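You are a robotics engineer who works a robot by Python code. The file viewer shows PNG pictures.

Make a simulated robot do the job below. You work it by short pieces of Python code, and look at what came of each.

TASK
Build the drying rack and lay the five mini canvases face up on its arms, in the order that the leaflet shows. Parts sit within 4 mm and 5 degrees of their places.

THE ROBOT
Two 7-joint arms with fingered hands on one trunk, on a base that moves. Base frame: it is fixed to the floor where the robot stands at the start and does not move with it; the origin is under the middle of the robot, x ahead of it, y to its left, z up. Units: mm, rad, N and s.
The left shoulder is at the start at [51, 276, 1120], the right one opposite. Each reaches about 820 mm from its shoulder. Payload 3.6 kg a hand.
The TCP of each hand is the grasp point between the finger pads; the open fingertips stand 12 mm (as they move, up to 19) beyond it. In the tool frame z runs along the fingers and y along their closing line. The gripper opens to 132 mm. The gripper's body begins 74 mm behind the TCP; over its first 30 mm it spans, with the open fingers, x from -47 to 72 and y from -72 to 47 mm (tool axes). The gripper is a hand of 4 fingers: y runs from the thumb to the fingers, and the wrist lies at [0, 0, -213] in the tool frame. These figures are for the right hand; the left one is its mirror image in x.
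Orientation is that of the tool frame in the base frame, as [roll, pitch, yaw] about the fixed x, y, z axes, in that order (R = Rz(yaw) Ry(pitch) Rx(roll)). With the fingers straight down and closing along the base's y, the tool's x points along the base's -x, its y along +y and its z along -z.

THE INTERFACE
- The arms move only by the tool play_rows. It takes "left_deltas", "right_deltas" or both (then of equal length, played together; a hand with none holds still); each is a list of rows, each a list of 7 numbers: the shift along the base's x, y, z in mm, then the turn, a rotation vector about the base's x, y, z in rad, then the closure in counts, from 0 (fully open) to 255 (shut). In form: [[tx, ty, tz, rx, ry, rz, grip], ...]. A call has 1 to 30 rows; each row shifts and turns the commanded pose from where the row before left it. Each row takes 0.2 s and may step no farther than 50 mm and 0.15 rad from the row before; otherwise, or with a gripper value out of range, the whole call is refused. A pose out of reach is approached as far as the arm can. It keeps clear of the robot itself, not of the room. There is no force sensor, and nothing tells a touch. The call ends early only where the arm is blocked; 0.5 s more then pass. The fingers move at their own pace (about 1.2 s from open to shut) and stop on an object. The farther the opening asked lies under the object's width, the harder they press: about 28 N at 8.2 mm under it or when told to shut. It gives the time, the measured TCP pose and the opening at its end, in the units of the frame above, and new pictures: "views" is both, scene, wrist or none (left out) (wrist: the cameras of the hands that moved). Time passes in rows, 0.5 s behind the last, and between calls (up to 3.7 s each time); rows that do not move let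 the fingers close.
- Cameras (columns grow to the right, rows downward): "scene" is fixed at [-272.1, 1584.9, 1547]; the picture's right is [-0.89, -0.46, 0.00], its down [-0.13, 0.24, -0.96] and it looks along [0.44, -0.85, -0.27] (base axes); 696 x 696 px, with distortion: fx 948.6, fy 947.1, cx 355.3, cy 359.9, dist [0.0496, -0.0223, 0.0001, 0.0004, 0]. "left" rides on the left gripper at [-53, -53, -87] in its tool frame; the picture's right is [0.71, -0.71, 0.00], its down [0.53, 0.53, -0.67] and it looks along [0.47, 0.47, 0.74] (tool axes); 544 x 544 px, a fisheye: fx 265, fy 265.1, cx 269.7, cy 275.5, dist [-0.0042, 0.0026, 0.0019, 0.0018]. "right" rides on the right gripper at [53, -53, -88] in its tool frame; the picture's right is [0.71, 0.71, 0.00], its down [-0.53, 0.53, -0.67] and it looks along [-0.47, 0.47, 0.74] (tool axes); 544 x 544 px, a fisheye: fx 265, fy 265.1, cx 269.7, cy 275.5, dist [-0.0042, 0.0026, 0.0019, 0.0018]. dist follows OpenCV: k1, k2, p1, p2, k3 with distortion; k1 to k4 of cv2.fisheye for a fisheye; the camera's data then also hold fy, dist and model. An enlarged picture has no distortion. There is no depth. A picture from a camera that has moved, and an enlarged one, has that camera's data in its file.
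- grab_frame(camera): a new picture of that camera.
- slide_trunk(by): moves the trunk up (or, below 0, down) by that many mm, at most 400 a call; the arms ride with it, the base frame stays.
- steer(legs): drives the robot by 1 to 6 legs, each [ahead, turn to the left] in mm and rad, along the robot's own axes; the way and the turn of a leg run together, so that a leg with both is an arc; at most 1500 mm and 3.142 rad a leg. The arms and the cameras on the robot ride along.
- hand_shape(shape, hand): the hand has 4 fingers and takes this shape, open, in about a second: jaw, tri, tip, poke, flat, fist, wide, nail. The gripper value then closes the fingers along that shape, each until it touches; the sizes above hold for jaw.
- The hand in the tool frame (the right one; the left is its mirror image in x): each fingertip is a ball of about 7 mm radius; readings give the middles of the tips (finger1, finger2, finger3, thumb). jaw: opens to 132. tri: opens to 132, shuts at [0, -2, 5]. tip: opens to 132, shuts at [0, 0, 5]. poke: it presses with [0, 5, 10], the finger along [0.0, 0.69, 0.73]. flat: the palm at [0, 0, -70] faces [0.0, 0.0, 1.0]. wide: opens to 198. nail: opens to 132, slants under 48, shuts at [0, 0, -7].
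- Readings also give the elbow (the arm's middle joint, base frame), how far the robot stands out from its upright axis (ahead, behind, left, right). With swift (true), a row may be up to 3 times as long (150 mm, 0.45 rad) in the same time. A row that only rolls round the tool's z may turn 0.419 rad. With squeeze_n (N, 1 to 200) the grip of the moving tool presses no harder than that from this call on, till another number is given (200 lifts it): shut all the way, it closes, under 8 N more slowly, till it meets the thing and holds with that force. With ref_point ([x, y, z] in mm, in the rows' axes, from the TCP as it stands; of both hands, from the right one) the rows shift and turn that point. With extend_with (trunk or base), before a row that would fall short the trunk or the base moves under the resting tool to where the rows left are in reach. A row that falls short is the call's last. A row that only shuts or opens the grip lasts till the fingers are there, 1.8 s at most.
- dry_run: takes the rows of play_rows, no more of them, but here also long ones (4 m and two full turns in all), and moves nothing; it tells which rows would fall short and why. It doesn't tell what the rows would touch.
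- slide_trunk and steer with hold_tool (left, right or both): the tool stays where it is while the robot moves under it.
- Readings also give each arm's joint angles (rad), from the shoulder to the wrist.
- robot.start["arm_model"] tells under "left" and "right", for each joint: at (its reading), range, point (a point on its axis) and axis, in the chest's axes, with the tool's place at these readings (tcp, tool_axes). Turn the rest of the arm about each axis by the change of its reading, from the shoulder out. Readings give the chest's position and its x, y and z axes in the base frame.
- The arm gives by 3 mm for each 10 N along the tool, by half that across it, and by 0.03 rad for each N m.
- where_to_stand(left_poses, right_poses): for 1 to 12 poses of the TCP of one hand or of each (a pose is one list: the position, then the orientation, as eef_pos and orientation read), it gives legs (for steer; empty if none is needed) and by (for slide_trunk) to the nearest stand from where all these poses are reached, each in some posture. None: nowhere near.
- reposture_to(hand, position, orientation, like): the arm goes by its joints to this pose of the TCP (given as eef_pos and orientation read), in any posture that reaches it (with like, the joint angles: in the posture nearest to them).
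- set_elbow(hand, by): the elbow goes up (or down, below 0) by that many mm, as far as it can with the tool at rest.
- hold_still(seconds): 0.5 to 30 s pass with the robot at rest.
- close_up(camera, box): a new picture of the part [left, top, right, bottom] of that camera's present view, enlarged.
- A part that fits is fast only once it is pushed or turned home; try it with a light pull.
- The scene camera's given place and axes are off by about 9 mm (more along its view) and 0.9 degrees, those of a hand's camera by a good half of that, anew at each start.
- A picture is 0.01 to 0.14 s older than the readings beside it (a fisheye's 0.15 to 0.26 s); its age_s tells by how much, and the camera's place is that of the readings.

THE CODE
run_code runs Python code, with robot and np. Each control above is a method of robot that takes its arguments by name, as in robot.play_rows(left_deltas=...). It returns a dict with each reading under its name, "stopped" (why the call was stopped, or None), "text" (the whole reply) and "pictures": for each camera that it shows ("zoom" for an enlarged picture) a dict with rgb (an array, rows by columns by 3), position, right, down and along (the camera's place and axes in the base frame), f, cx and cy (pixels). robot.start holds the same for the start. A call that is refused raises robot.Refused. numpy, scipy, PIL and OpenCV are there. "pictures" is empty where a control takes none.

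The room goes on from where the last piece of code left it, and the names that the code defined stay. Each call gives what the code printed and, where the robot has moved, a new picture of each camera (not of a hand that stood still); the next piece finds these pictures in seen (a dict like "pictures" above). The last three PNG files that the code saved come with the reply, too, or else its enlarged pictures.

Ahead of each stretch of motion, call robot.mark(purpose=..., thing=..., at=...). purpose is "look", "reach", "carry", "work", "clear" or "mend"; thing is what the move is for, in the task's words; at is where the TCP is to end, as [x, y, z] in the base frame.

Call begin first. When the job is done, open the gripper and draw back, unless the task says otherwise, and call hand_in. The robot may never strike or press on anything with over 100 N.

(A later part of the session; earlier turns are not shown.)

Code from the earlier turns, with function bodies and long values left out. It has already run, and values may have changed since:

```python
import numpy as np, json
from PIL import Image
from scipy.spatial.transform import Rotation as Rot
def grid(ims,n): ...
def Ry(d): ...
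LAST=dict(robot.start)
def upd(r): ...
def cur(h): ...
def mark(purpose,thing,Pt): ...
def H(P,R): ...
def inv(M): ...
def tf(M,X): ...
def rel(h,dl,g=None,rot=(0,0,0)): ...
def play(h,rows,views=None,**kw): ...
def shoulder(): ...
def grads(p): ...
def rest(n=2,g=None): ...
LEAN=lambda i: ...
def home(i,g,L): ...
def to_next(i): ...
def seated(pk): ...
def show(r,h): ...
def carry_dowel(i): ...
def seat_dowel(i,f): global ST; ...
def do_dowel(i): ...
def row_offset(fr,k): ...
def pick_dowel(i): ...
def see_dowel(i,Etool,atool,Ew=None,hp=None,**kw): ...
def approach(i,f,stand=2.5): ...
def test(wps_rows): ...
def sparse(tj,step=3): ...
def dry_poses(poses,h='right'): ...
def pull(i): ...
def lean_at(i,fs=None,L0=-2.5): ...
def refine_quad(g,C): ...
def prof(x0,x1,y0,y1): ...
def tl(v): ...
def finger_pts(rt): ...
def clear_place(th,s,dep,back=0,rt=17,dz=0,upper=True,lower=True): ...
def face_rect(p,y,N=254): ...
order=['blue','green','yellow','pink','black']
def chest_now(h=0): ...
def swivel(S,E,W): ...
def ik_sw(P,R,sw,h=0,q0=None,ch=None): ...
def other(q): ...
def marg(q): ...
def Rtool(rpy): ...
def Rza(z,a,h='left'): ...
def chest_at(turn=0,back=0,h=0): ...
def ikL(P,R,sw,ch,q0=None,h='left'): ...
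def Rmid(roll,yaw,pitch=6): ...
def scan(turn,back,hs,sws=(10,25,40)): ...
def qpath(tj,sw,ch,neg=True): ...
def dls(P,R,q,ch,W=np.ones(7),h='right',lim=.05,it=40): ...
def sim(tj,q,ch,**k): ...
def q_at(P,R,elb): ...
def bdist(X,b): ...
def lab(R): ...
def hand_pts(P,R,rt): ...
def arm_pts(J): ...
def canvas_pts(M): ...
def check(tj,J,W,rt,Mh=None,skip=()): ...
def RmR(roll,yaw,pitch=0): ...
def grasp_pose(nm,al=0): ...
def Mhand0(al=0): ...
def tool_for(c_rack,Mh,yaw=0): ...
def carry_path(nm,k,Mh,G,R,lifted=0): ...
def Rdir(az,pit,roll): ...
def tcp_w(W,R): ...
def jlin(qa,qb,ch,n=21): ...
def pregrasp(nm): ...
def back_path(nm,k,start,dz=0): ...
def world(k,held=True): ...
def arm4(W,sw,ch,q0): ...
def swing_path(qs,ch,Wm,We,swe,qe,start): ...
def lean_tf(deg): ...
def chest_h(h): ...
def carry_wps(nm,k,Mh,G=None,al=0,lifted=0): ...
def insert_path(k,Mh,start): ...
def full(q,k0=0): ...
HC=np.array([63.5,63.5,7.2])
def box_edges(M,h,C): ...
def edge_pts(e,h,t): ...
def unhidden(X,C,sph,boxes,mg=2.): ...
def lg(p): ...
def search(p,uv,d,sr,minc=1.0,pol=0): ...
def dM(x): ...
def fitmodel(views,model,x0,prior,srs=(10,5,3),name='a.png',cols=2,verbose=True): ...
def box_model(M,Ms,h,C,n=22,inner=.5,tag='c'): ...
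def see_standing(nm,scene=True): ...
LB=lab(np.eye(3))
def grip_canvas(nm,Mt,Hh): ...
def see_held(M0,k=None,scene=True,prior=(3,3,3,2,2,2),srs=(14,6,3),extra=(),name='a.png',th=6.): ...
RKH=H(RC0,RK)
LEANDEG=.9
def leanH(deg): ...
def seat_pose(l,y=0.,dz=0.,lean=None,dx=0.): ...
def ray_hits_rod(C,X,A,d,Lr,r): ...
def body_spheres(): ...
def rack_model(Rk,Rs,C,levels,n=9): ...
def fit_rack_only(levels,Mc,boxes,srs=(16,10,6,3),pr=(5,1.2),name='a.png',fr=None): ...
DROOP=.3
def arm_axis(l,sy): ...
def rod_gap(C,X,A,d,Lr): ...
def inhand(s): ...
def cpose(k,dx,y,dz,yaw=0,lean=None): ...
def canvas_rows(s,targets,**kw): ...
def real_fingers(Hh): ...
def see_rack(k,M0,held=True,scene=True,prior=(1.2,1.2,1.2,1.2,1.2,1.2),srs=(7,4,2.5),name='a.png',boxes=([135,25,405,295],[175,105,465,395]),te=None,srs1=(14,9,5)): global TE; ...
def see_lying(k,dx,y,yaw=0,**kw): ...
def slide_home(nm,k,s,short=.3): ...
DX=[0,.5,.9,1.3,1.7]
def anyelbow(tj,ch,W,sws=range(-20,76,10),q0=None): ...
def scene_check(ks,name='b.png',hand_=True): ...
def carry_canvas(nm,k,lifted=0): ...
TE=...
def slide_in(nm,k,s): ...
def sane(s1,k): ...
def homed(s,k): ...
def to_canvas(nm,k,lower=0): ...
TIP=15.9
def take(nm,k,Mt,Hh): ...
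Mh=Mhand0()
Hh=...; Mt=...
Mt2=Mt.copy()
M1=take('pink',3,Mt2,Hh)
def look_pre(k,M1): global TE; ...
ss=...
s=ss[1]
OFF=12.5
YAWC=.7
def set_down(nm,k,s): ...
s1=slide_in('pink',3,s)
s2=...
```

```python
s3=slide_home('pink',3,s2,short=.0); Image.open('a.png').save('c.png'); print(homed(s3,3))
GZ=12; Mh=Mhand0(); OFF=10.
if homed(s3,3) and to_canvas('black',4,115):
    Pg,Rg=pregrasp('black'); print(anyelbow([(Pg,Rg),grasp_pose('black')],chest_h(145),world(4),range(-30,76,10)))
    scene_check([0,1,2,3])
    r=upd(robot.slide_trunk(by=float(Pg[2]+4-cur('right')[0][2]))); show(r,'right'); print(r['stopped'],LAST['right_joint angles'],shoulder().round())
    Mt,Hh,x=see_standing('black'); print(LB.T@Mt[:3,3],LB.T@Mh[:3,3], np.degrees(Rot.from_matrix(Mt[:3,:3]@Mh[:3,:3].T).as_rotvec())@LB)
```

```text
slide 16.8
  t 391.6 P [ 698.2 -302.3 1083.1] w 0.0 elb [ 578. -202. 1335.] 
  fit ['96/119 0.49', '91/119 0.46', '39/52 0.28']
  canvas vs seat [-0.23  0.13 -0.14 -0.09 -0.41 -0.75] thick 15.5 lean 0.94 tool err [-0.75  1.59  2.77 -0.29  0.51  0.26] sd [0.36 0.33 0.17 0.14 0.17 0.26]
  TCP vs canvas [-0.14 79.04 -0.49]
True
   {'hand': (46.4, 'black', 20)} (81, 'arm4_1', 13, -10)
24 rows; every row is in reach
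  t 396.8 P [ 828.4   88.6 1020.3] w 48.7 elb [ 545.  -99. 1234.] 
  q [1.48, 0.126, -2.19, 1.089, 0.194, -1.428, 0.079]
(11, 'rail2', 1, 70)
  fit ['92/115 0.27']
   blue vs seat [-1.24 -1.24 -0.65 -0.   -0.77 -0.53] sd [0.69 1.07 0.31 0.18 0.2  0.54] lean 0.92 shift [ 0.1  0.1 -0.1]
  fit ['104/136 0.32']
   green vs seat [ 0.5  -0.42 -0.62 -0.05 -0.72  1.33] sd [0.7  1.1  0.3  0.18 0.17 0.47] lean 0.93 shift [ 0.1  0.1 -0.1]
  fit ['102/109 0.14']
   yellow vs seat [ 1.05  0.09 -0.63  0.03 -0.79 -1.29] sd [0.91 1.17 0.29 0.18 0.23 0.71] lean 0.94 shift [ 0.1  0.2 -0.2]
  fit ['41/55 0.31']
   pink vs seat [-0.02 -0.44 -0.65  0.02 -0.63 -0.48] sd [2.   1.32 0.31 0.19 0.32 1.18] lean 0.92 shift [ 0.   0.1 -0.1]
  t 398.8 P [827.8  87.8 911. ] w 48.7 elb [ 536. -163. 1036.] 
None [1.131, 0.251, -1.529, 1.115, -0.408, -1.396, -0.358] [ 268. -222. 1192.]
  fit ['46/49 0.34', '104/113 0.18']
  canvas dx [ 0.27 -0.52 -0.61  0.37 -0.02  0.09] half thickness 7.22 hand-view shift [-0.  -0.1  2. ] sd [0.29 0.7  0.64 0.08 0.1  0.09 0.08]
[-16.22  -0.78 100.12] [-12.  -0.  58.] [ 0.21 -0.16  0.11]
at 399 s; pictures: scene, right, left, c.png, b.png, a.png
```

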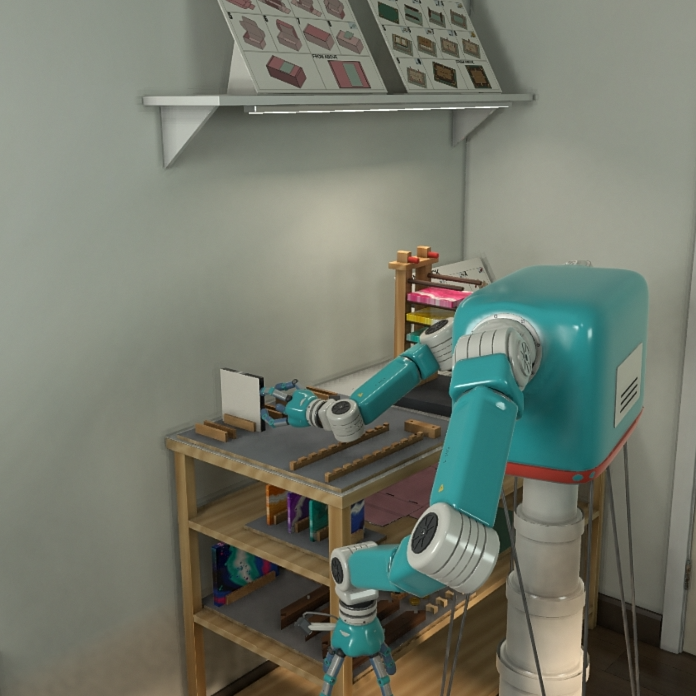

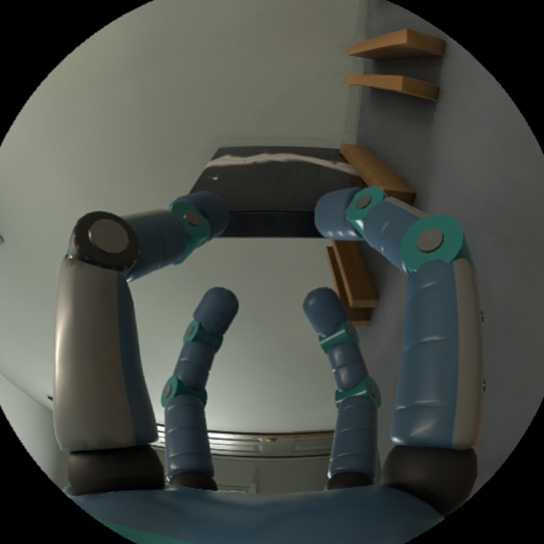

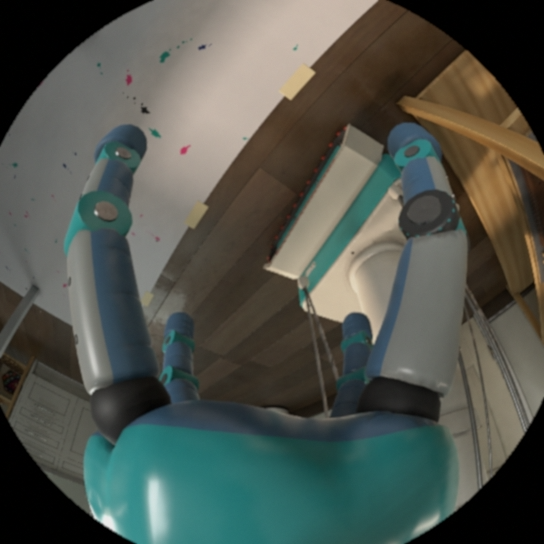

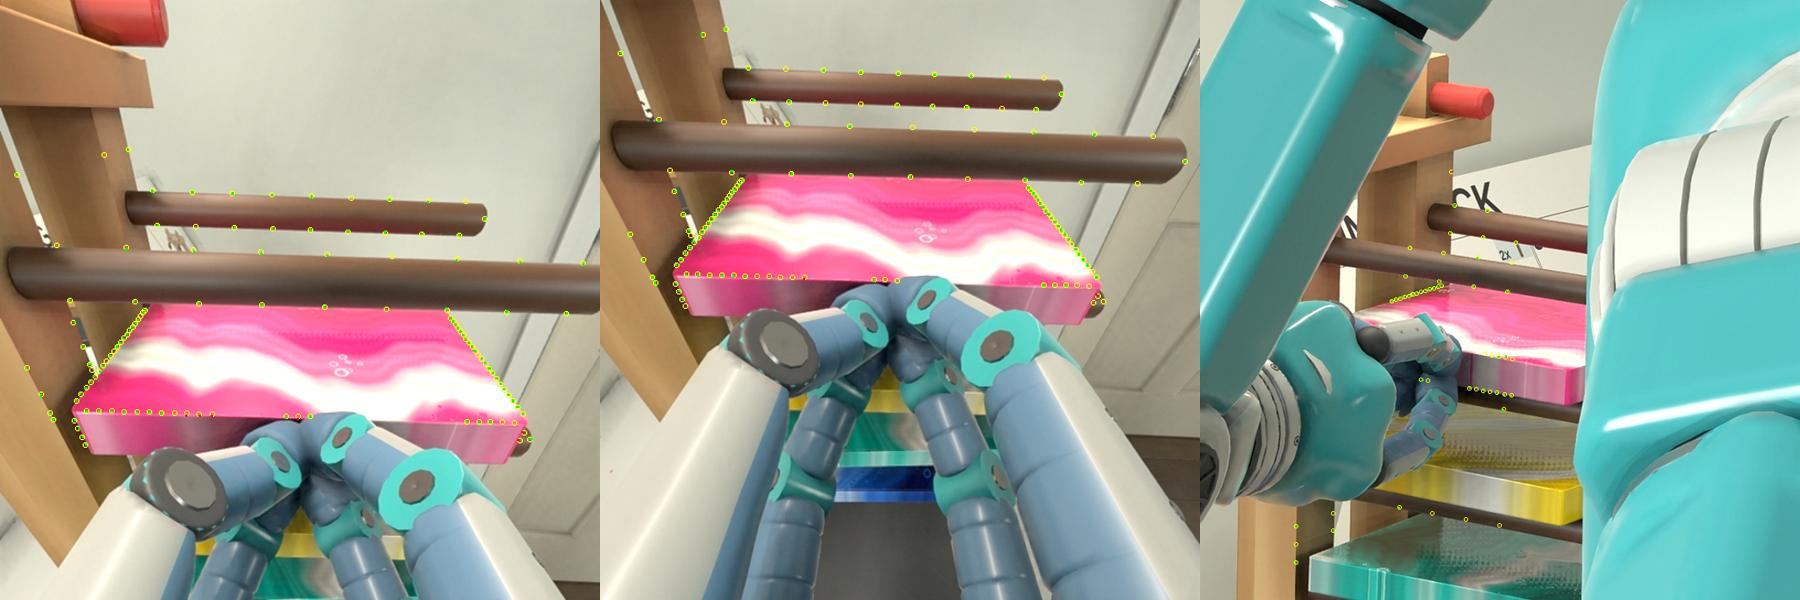

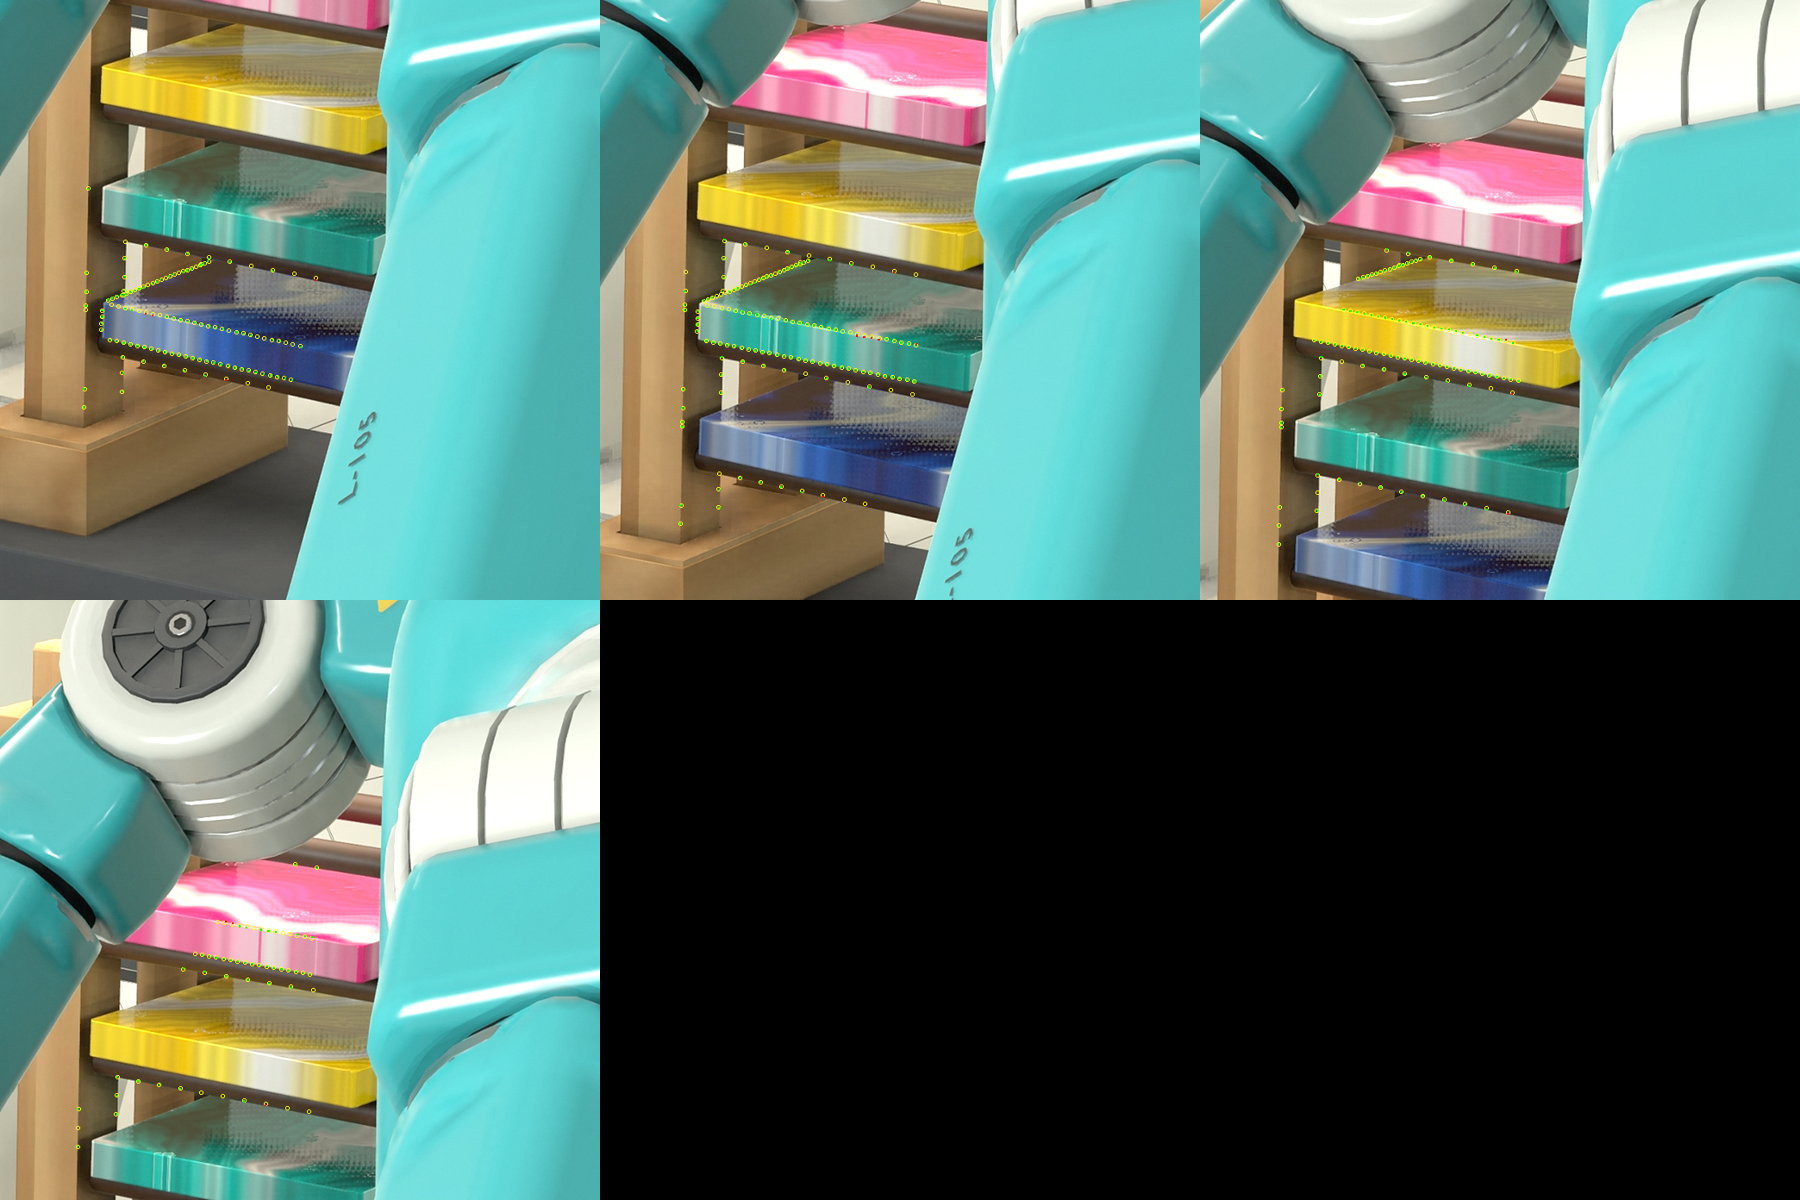

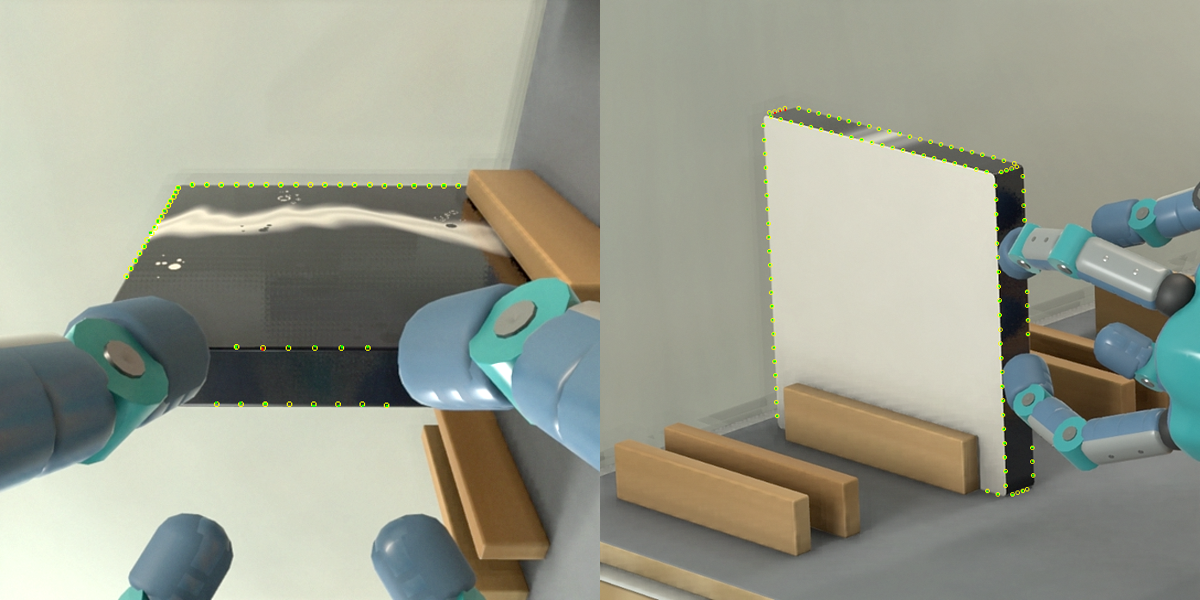

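```python
Mt2=Mt.copy(); Mt2[2,3]-=1.0
M1=take('black',4,Mt2,Hh)
if M1 is not None:
    mark('carry','black canvas',tool_for([-88,10,287],Mh)[0]); P=cur('right')[0]
    r=upd(robot.slide_trunk(by=float(1352-LAST['chest position'][2]))); show(r,'right'); print(r['stopped'],(cur('right')[0]-P).round(1),LAST['right_joint angles'])
    if not r['stopped'] and carry_canvas('black',4,180) is not None: ss=look_pre(4,M1)
```

```text
t 401.5 P [869.   89.6 905.5] w 22.0 elb [ 535. -139. 1037.] 
  tips [[18.3, -0.4, 6.4], [0.0, 18.2, 5.9], [-18.8, 0.0, 4.9], [0.0, -18.4, 4.8]]
  fit ['82/88 0.12', '141/155 0.09']
  in hand vs plan (canvas axes): shift [-0.8 -2.1 -1. ] turn [-0.01  1.15  0.04] thick 13.7 scene shift [0.1 0.2 0.7] sd [0.15 0.2  0.14 0.06 0.09 0.07]
at 402 s; pictures: scene, right, b.png
```

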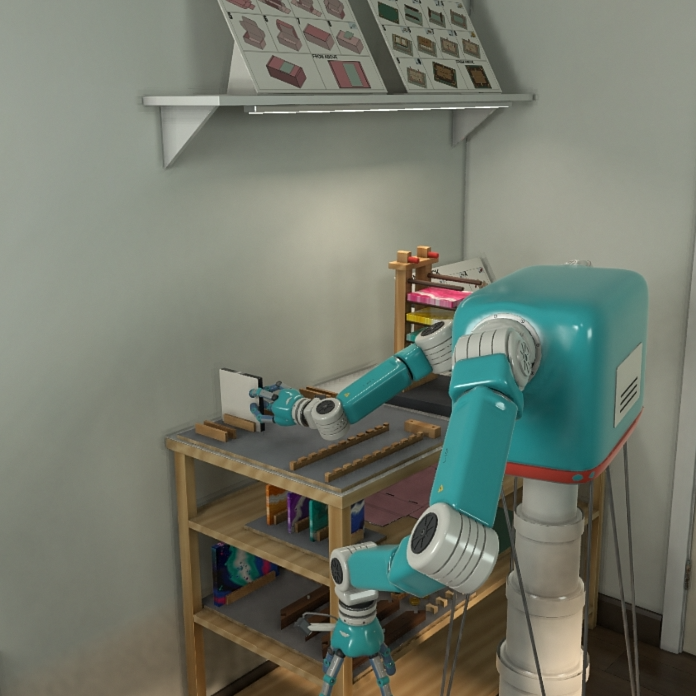

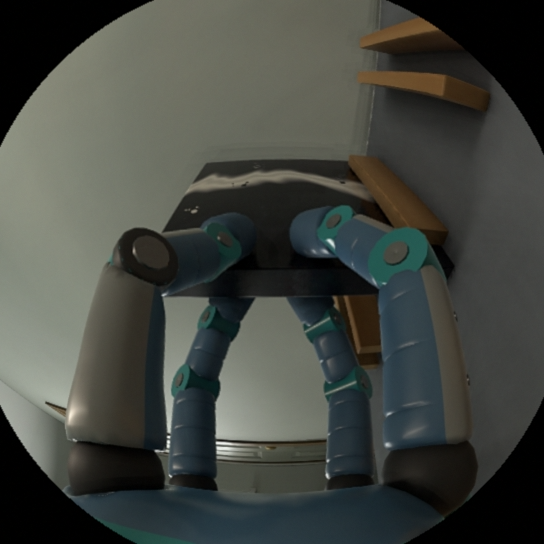

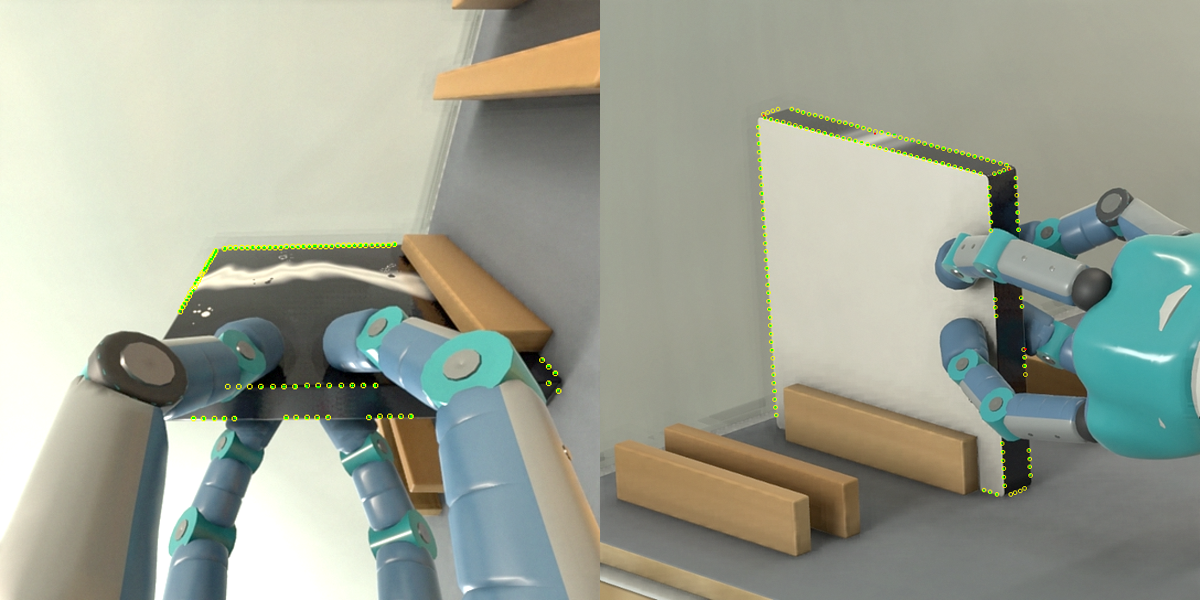

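```python
r=play('right',rest(2,255),views='none'); print(np.array(LAST['right_fingertips']).round(1).tolist()); print(r['text'][:900])
W=world(4); M1,Hh=see_held(Mh,extra=[W[j] for j in W if j in order or j.startswith('hold_')])
```

```text
t 402.1 P [869.1  89.6 906. ] w 19.6 elb [ 535. -139. 1037.] 
[[13.6, 0.0, 3.1], [-0.3, 13.4, 2.4], [-14.4, -0.3, 3.8], [0.1, -12.6, 3.9]]
clock: 402.1
left_eef_pos: [358.9, 398.8, 635.9]
left_orientation: [3.141, 0.004, -1.92]
left_gripper_width: 132.0
left_shape: jaw
left_fingertips: [[-72.7, -1.1, 4.7], [-0.5, 73.1, 5.0], [72.9, 0.8, 5.3], [0.2, -73.8, 5.7]]
left_joint angles: [-0.255, 0.993, -0.581, 1.967, -2.517, 1.143, 0.293]
left_elbow: [144.9, 536.0, 991.6]
right_eef_pos: [867.7, -102.1, 906.0]
right_orientation: [-1.565, 0.784, -1.782]
right_gripper_width: 19.6
right_shape: jaw
right_fingertips: [[13.6, 0.0, 3.1], [-0.3, 13.4, 2.4], [-14.4, -0.3, 3.8], [0.1, -12.6, 3.9]]
right_joint angles: [1.152, 0.175, -1.518, 0.855, -0.414, -1.222, -0.3]
right_elbow: [492.0, -252.5, 1037.0]
right joints allow a turn about the tool's z of: [3.665, -3.142]
trunk travel left (down, up): [-447.0, 229.0]
robot x, y, heading: [174.4, 1.0, 0.001]
stands out: [715.0, 261.0, 613.0, 345.0]
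chest position: [174.1, 0.4, 1169.7]
chest axes:
  fit ['83/86 0.08', '138/155 0.15']
  in hand vs plan (canvas axes): shift [-0.6 -0.3 -0.5] turn [-1.05  0.28 -0.08] thick 10.9 scene shift [-0.1 -0.1 -0.3] sd [0.13 0.18 0.12 0.06 0.09 0.07]
at 402 s; pictures: scene, a.png
```

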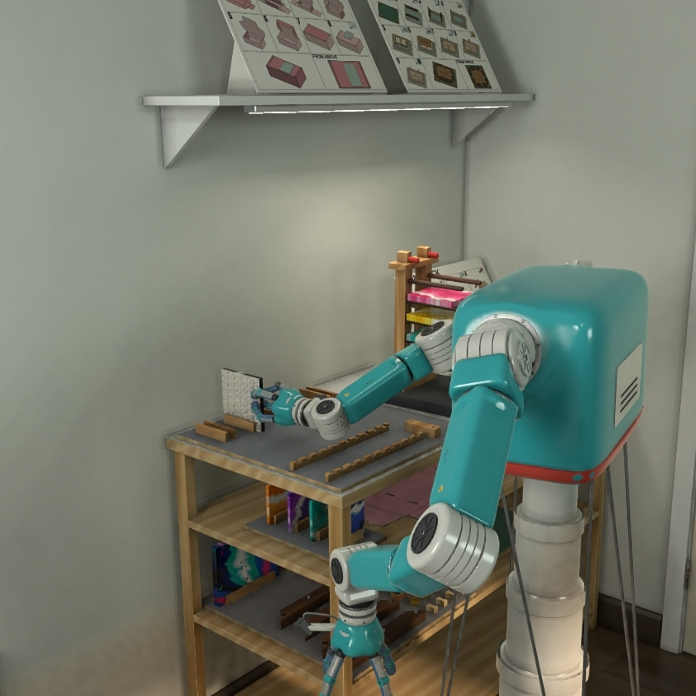

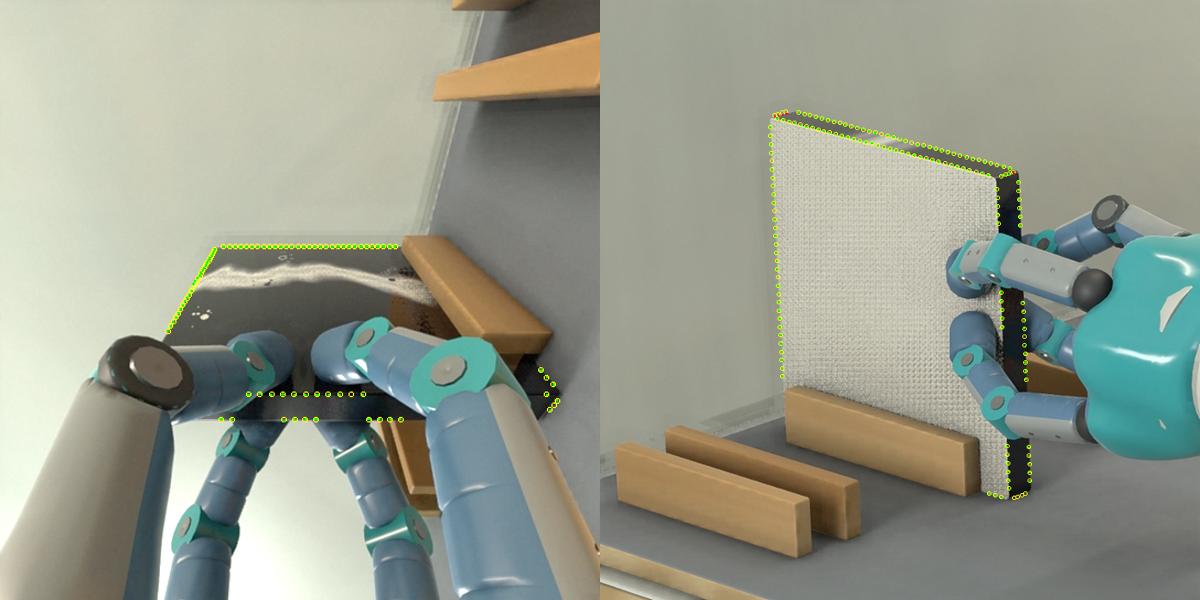

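```python
mark('carry','black canvas',tool_for([-88,10,287],Mh)[0]); P=cur('right')[0]
r=upd(robot.slide_trunk(by=float(1352-LAST['chest position'][2]))); show(r,'right'); print(r['stopped'],(cur('right')[0]-P).round(1),LAST['right_joint angles'])
if not r['stopped'] and carry_canvas('black',4,180) is not None: ss=look_pre(4,M1)
```

```text
t 404.9 P [ 868.5   88.9 1087.5] w 19.6 elb [ 507. -138. 1181.] 
None [ -0.6  -0.7 181.5] [0.972, 0.106, -1.122, 0.808, -0.761, -1.094, -0.457]
   {'hand': (138.8, 'in_pink', 20)} (134, 'arm4_1', 9, -20) (26.3, 'cap', 20)
21 rows; every row is in reach
15 rows; every row is in reach
  t 410.9 P [ 668.  -169.8 1144.1] w 19.4 elb [ 550.  -99. 1389.] 
  q [1.737, 0.197, -2.44, 1.354, 1.676, -2.007, -1.07] [[13.1, -0.1, 3.2], [-1.0, 13.3, 3.9], [-13.3, 0.3, 4.2], [-0.2, -12.4, 3.1]]
 start 0.5
  fit ['82/130 0.29', '83/130 0.30', '64/126 0.48']
  canvas vs seat [-25.58 155.29  12.45  -1.81  -0.31   7.16] thick 11.3 lean 0.89 tool err [ 0.57  3.52  4.01 -0.09  1.02 -0.27] sd [0.18 0.15 0.11 0.1  0.15 0.14]
  in hand [-2.5 -0.7 -0.6] [-1.93 -2.5   1.49]
 start 3
  fit ['124/146 0.27', '119/146 0.26', '101/112 0.23']
  canvas vs seat [-26.51 154.66   9.52   0.39   1.15   4.47] thick 11.1 lean 0.94 tool err [-1.13  1.72  2.78 -0.08  0.18 -0.04] sd [0.14 0.16 0.1  0.06 0.11 0.11]
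  in hand [-1.9  0.4 -2.4] [ 0.52 -0.37 -1.39]
at 411 s; pictures: scene, right, left, a.png, c.png
```

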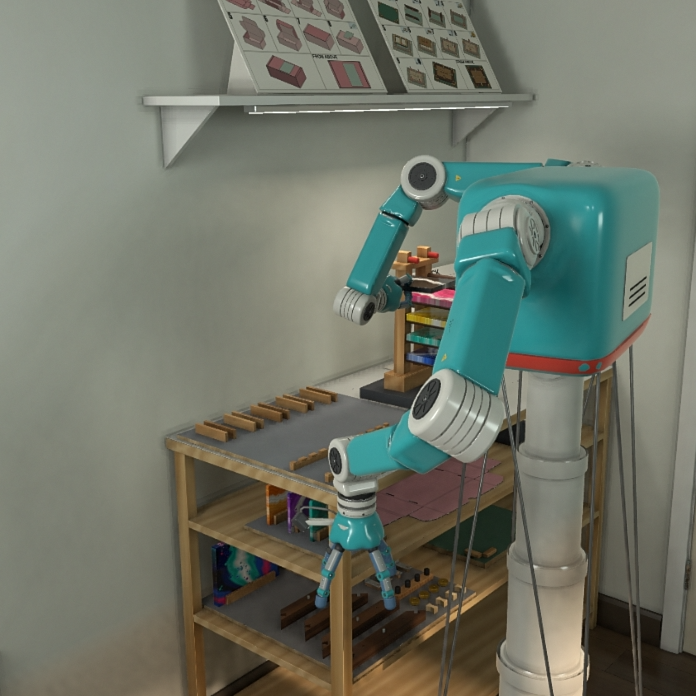

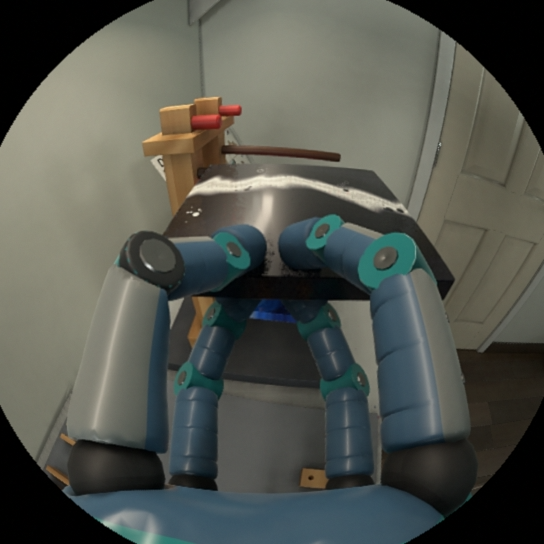

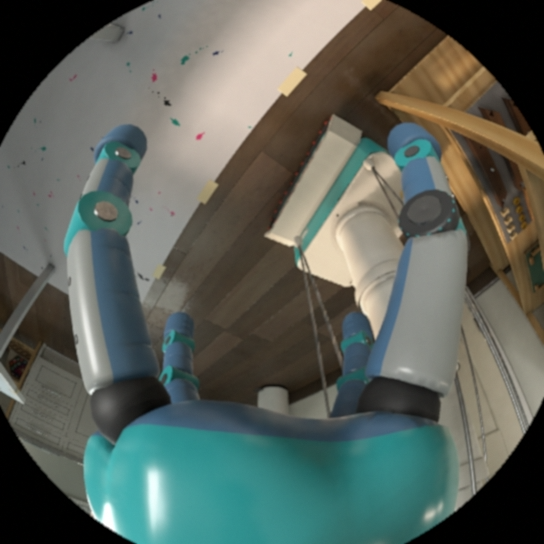

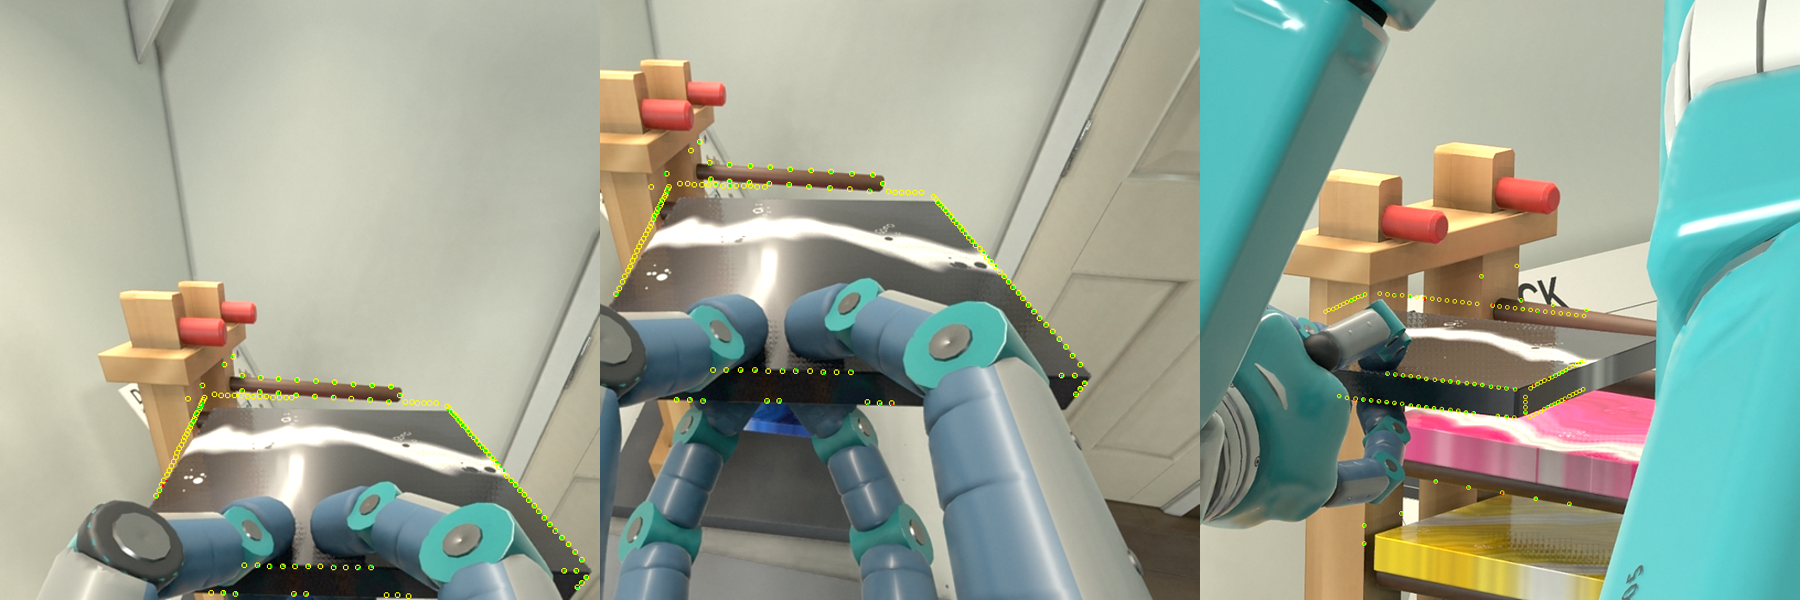

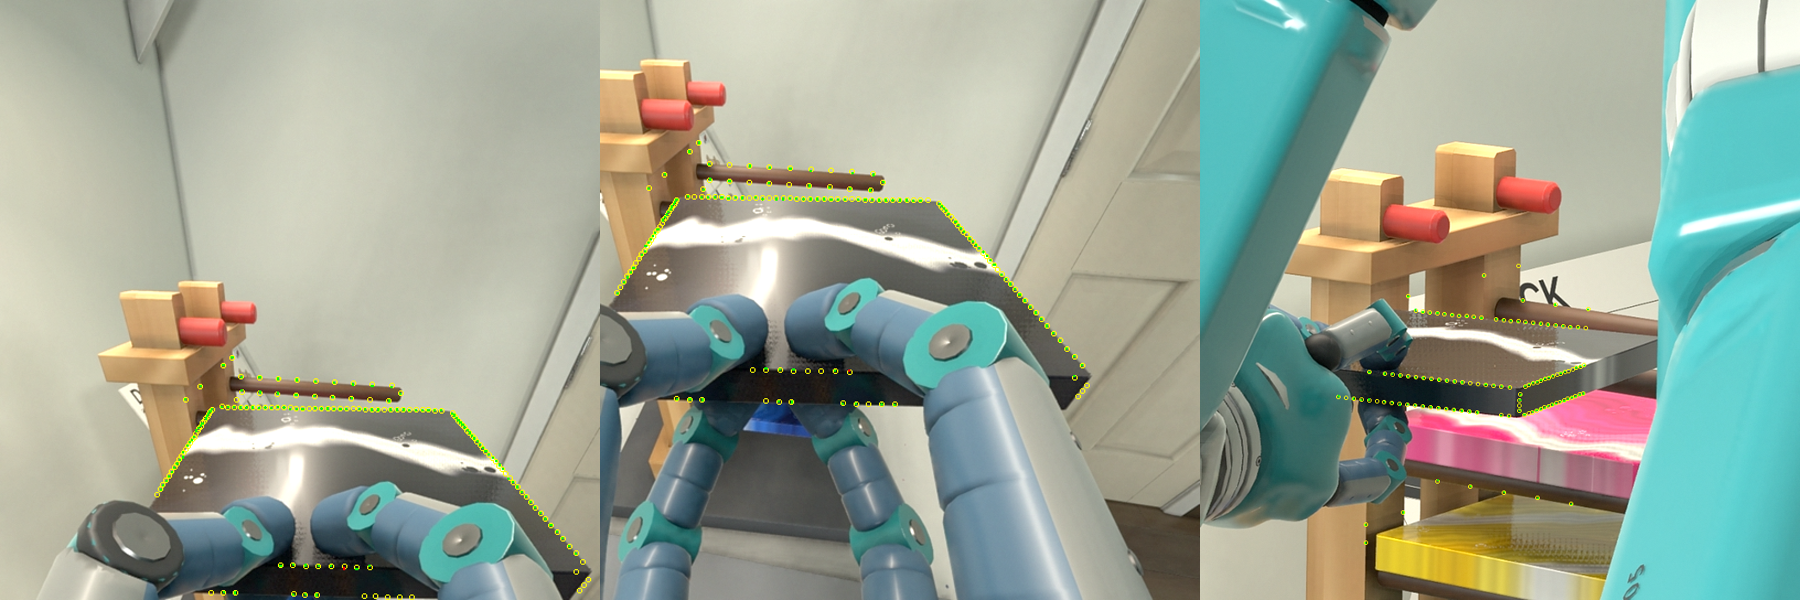

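```python
import inspect
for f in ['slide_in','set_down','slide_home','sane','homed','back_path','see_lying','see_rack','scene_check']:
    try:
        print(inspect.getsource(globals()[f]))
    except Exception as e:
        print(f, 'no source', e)
print(ss[1])
print(cur())
```

```text
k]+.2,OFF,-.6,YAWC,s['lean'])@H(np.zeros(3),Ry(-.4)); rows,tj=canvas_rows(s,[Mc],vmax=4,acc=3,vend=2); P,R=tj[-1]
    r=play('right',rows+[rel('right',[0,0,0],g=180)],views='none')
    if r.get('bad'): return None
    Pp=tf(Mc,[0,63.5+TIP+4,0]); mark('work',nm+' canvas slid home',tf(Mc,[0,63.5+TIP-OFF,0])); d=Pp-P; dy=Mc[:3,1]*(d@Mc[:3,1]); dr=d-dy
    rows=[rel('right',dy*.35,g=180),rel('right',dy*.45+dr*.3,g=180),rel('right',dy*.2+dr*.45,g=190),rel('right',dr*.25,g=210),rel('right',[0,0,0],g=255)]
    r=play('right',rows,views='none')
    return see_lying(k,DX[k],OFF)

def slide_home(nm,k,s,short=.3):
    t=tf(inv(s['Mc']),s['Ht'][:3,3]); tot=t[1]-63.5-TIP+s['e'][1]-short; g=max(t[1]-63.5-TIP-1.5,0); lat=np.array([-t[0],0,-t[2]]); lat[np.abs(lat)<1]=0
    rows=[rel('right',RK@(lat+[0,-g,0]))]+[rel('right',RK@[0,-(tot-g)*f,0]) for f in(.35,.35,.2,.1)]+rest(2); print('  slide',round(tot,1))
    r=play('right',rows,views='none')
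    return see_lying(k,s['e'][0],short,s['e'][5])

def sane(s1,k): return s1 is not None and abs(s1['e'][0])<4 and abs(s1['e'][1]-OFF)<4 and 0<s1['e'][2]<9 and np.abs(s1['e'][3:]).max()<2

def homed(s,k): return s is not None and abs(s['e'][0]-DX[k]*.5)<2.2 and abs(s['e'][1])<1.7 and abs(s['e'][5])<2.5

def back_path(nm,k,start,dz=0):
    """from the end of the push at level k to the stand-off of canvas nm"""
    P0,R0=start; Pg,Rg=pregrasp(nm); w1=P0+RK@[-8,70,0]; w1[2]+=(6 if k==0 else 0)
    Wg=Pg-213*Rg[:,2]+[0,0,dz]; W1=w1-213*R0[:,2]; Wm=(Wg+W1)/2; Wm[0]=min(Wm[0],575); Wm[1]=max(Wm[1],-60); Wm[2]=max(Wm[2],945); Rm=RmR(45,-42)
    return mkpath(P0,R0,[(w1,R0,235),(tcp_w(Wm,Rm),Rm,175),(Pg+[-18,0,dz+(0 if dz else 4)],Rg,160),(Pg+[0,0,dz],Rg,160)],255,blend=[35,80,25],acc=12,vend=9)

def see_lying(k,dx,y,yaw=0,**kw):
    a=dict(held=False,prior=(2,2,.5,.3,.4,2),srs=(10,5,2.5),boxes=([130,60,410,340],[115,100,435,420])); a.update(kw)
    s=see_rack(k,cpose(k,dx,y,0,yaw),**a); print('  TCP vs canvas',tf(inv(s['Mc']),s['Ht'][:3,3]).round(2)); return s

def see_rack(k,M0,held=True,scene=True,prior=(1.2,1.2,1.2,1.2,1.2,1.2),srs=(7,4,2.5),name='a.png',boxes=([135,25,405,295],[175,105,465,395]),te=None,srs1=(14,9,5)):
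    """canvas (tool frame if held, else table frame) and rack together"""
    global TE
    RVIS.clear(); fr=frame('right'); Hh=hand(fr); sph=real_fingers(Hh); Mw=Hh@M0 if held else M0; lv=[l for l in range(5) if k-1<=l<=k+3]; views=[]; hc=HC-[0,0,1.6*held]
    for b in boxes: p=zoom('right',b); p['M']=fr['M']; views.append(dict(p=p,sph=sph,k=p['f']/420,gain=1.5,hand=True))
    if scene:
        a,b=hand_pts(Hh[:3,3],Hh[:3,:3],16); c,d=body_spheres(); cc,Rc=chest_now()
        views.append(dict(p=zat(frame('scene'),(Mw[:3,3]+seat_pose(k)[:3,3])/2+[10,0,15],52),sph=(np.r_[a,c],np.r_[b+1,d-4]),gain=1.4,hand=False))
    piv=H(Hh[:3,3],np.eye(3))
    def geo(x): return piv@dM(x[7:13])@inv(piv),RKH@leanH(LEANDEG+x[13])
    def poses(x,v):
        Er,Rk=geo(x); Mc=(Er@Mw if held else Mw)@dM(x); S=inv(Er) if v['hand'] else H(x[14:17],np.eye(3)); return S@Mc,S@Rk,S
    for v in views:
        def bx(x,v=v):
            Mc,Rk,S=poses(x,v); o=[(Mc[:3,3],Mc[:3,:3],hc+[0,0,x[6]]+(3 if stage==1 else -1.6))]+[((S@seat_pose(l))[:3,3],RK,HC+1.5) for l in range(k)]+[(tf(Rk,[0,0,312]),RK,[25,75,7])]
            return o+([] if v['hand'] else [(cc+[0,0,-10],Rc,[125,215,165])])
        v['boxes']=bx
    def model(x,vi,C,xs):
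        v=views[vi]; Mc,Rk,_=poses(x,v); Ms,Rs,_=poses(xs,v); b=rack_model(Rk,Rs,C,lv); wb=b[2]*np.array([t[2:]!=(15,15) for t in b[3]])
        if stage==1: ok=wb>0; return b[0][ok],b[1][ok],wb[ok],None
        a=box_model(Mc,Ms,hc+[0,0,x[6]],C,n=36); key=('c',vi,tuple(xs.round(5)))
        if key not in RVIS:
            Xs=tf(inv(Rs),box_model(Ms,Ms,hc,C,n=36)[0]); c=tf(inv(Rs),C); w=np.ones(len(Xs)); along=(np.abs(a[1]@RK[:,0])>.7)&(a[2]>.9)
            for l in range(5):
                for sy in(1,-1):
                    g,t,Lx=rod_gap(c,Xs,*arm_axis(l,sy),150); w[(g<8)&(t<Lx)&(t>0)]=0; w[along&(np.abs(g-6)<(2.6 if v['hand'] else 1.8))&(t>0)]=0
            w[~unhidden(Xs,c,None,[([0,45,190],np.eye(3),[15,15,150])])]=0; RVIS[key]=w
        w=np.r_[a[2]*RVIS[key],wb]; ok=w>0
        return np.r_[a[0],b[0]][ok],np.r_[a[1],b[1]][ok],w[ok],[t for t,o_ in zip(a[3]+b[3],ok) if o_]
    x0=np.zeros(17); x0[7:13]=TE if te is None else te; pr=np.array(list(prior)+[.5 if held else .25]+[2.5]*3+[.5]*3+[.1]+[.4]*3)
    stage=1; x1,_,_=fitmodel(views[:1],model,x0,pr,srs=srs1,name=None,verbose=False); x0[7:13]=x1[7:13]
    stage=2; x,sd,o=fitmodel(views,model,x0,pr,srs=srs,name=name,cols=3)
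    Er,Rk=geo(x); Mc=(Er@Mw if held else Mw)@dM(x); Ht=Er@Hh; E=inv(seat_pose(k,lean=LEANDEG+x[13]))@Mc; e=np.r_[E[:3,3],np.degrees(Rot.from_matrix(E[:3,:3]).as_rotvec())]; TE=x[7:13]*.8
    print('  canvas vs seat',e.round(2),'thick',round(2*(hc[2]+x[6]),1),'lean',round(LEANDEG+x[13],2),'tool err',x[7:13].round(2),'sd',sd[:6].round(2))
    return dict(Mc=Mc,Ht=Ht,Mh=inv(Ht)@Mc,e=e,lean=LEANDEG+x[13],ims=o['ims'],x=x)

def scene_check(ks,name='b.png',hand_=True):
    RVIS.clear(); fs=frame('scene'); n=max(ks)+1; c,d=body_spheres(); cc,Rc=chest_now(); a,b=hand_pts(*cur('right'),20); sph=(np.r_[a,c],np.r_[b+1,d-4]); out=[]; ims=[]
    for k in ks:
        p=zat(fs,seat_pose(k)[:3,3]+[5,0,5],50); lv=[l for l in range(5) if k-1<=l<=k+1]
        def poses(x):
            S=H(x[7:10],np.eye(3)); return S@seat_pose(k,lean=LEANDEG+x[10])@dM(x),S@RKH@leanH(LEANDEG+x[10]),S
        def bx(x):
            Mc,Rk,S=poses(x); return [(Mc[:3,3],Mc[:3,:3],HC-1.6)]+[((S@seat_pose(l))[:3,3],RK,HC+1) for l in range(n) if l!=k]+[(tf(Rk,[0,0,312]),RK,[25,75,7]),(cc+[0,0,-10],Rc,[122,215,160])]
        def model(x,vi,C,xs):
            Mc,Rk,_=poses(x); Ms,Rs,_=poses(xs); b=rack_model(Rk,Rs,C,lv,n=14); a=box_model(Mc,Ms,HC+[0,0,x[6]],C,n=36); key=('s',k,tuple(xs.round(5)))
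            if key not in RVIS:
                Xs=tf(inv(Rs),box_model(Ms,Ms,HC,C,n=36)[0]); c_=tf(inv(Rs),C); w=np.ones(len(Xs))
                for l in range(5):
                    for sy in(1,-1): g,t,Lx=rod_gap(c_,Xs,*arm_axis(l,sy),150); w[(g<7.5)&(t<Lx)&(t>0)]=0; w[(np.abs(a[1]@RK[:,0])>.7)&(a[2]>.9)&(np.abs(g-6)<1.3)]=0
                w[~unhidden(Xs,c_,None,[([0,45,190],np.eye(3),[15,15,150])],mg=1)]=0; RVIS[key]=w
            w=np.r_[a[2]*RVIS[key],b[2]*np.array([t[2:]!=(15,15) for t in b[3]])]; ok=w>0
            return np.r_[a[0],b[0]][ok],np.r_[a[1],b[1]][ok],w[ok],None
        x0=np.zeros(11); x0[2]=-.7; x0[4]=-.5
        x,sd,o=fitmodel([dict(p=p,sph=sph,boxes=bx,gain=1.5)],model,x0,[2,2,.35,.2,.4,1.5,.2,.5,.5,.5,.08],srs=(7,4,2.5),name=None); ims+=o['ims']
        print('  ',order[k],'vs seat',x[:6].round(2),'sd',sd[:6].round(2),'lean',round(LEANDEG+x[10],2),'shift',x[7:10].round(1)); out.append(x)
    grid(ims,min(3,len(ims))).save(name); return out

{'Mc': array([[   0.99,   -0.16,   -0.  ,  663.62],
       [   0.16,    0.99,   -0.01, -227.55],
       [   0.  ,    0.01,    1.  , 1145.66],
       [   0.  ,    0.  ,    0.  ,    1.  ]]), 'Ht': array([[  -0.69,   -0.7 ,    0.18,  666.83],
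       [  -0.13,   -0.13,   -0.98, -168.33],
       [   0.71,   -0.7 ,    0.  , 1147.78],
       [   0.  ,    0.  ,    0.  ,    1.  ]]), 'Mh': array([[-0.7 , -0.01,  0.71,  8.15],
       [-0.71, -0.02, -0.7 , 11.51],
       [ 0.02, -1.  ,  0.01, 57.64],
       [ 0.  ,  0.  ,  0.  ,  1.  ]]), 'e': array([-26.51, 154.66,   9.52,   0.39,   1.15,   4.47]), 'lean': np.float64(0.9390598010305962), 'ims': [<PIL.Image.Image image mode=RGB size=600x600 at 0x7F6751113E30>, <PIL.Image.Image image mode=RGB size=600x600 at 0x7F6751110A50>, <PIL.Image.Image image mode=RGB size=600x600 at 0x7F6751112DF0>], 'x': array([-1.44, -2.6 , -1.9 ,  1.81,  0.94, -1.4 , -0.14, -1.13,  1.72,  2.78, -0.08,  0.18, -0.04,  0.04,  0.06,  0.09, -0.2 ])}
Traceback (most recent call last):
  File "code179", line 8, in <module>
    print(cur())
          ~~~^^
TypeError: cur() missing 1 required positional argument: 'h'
at 411 s; pictures: none, as the robot has not moved
```

```python
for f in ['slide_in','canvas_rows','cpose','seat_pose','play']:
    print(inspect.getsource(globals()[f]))
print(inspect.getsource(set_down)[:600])
print(cur('right'))
```

```text
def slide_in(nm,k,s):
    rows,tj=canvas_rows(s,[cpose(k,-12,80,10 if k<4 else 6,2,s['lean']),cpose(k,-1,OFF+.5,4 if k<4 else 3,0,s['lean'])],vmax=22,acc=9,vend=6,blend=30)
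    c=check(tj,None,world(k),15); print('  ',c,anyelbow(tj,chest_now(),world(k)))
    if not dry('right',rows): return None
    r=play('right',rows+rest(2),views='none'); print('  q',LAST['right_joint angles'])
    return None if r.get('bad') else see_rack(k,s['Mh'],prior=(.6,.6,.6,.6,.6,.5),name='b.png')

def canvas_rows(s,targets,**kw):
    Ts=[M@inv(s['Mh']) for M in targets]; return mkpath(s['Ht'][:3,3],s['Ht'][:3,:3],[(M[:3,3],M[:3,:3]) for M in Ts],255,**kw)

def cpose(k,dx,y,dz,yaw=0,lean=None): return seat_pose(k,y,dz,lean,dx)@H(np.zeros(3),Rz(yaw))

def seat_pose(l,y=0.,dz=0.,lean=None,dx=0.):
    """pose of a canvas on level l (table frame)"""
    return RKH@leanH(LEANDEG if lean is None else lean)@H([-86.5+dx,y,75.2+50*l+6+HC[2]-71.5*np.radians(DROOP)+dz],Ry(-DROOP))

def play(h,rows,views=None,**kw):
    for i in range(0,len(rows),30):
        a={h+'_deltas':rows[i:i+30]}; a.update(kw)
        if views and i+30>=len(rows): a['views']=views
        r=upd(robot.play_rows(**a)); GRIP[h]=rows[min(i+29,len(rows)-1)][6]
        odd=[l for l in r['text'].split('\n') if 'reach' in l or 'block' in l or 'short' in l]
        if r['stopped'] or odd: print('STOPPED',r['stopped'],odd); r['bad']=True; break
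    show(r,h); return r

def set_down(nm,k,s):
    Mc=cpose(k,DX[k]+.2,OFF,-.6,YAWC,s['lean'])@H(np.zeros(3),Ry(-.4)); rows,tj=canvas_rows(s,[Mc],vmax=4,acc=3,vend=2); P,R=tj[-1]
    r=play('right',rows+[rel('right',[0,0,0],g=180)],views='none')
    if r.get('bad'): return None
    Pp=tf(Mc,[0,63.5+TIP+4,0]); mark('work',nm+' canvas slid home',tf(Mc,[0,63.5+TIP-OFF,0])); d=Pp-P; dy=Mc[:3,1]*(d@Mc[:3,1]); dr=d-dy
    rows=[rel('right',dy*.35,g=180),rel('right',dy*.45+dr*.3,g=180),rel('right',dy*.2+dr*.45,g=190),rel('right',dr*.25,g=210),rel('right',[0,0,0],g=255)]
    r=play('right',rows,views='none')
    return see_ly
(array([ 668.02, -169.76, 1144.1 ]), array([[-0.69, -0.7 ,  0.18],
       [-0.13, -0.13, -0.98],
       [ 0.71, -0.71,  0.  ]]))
at 411 s; pictures: none, as the robot has not moved
```

```python
print(HC, LEANDEG, DROOP, RKH.round(2))
s=ss[1]
grid(s['ims'],3).save('a.png')
rows,tj=canvas_rows(s,[cpose(4,-12,80,6,2,s['lean']),cpose(4,-1,OFF+.5,3,0,s['lean'])],vmax=22,acc=9,vend=6,blend=30)
for P,R in tj:
    M=inv(seat_pose(4,lean=s['lean']))@H(P,R)@s['Mh']
    cs=np.array([tf(M,[a*HC[0],b*HC[1],c*HC[2]]) for a in(-1,1) for b in(-1,1) for c in(-1,1)])
    print(M[:3,3].round(1),'bot',cs[:,2].min().round(1)+HC[2],'top',cs[:,2].max().round(1)-HC[2],'xmax',cs[:,0].max().round(1))
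```

```text
[63.5 63.5  7.3] 0.9 0.3 [[   1.     -0.08    0.    793.24]
 [   0.08    1.      0.   -372.28]
 [   0.      0.      1.    850.04]
 [   0.      0.      0.      1.  ]]
[-25.4 149.1   9.3] bot 7.7 top 10.899999999999999 xmax 42.8
[-22.8 135.5   8.6] bot 7.3 top 9.899999999999999 xmax 44.9
[-19.  116.    7.7] bot 6.8999999999999995 top 8.600000000000001 xmax 48.0
[-15.2  96.6   6.8] bot 6.3999999999999995 top 7.3 xmax 51.1
[-11.7  77.    5.9] bot 5.8 top 6.1000000000000005 xmax 53.9
[-8.4 57.4  5.1] bot 5.1 top 5.1000000000000005 xmax 56.6
[-5.3 37.8  4.2] bot 4.199999999999999 top 4.2 xmax 59.1
[-3.  23.3  3.6] bot 3.5999999999999996 top 3.6000000000000005 xmax 60.9
[-1.6 14.2  3.2] bot 3.2 top 3.2 xmax 62.0
[-1.  10.5  3. ] bot 3.0 top 3.000000000000001 xmax 62.5
at 411 s; pictures: a.png
```

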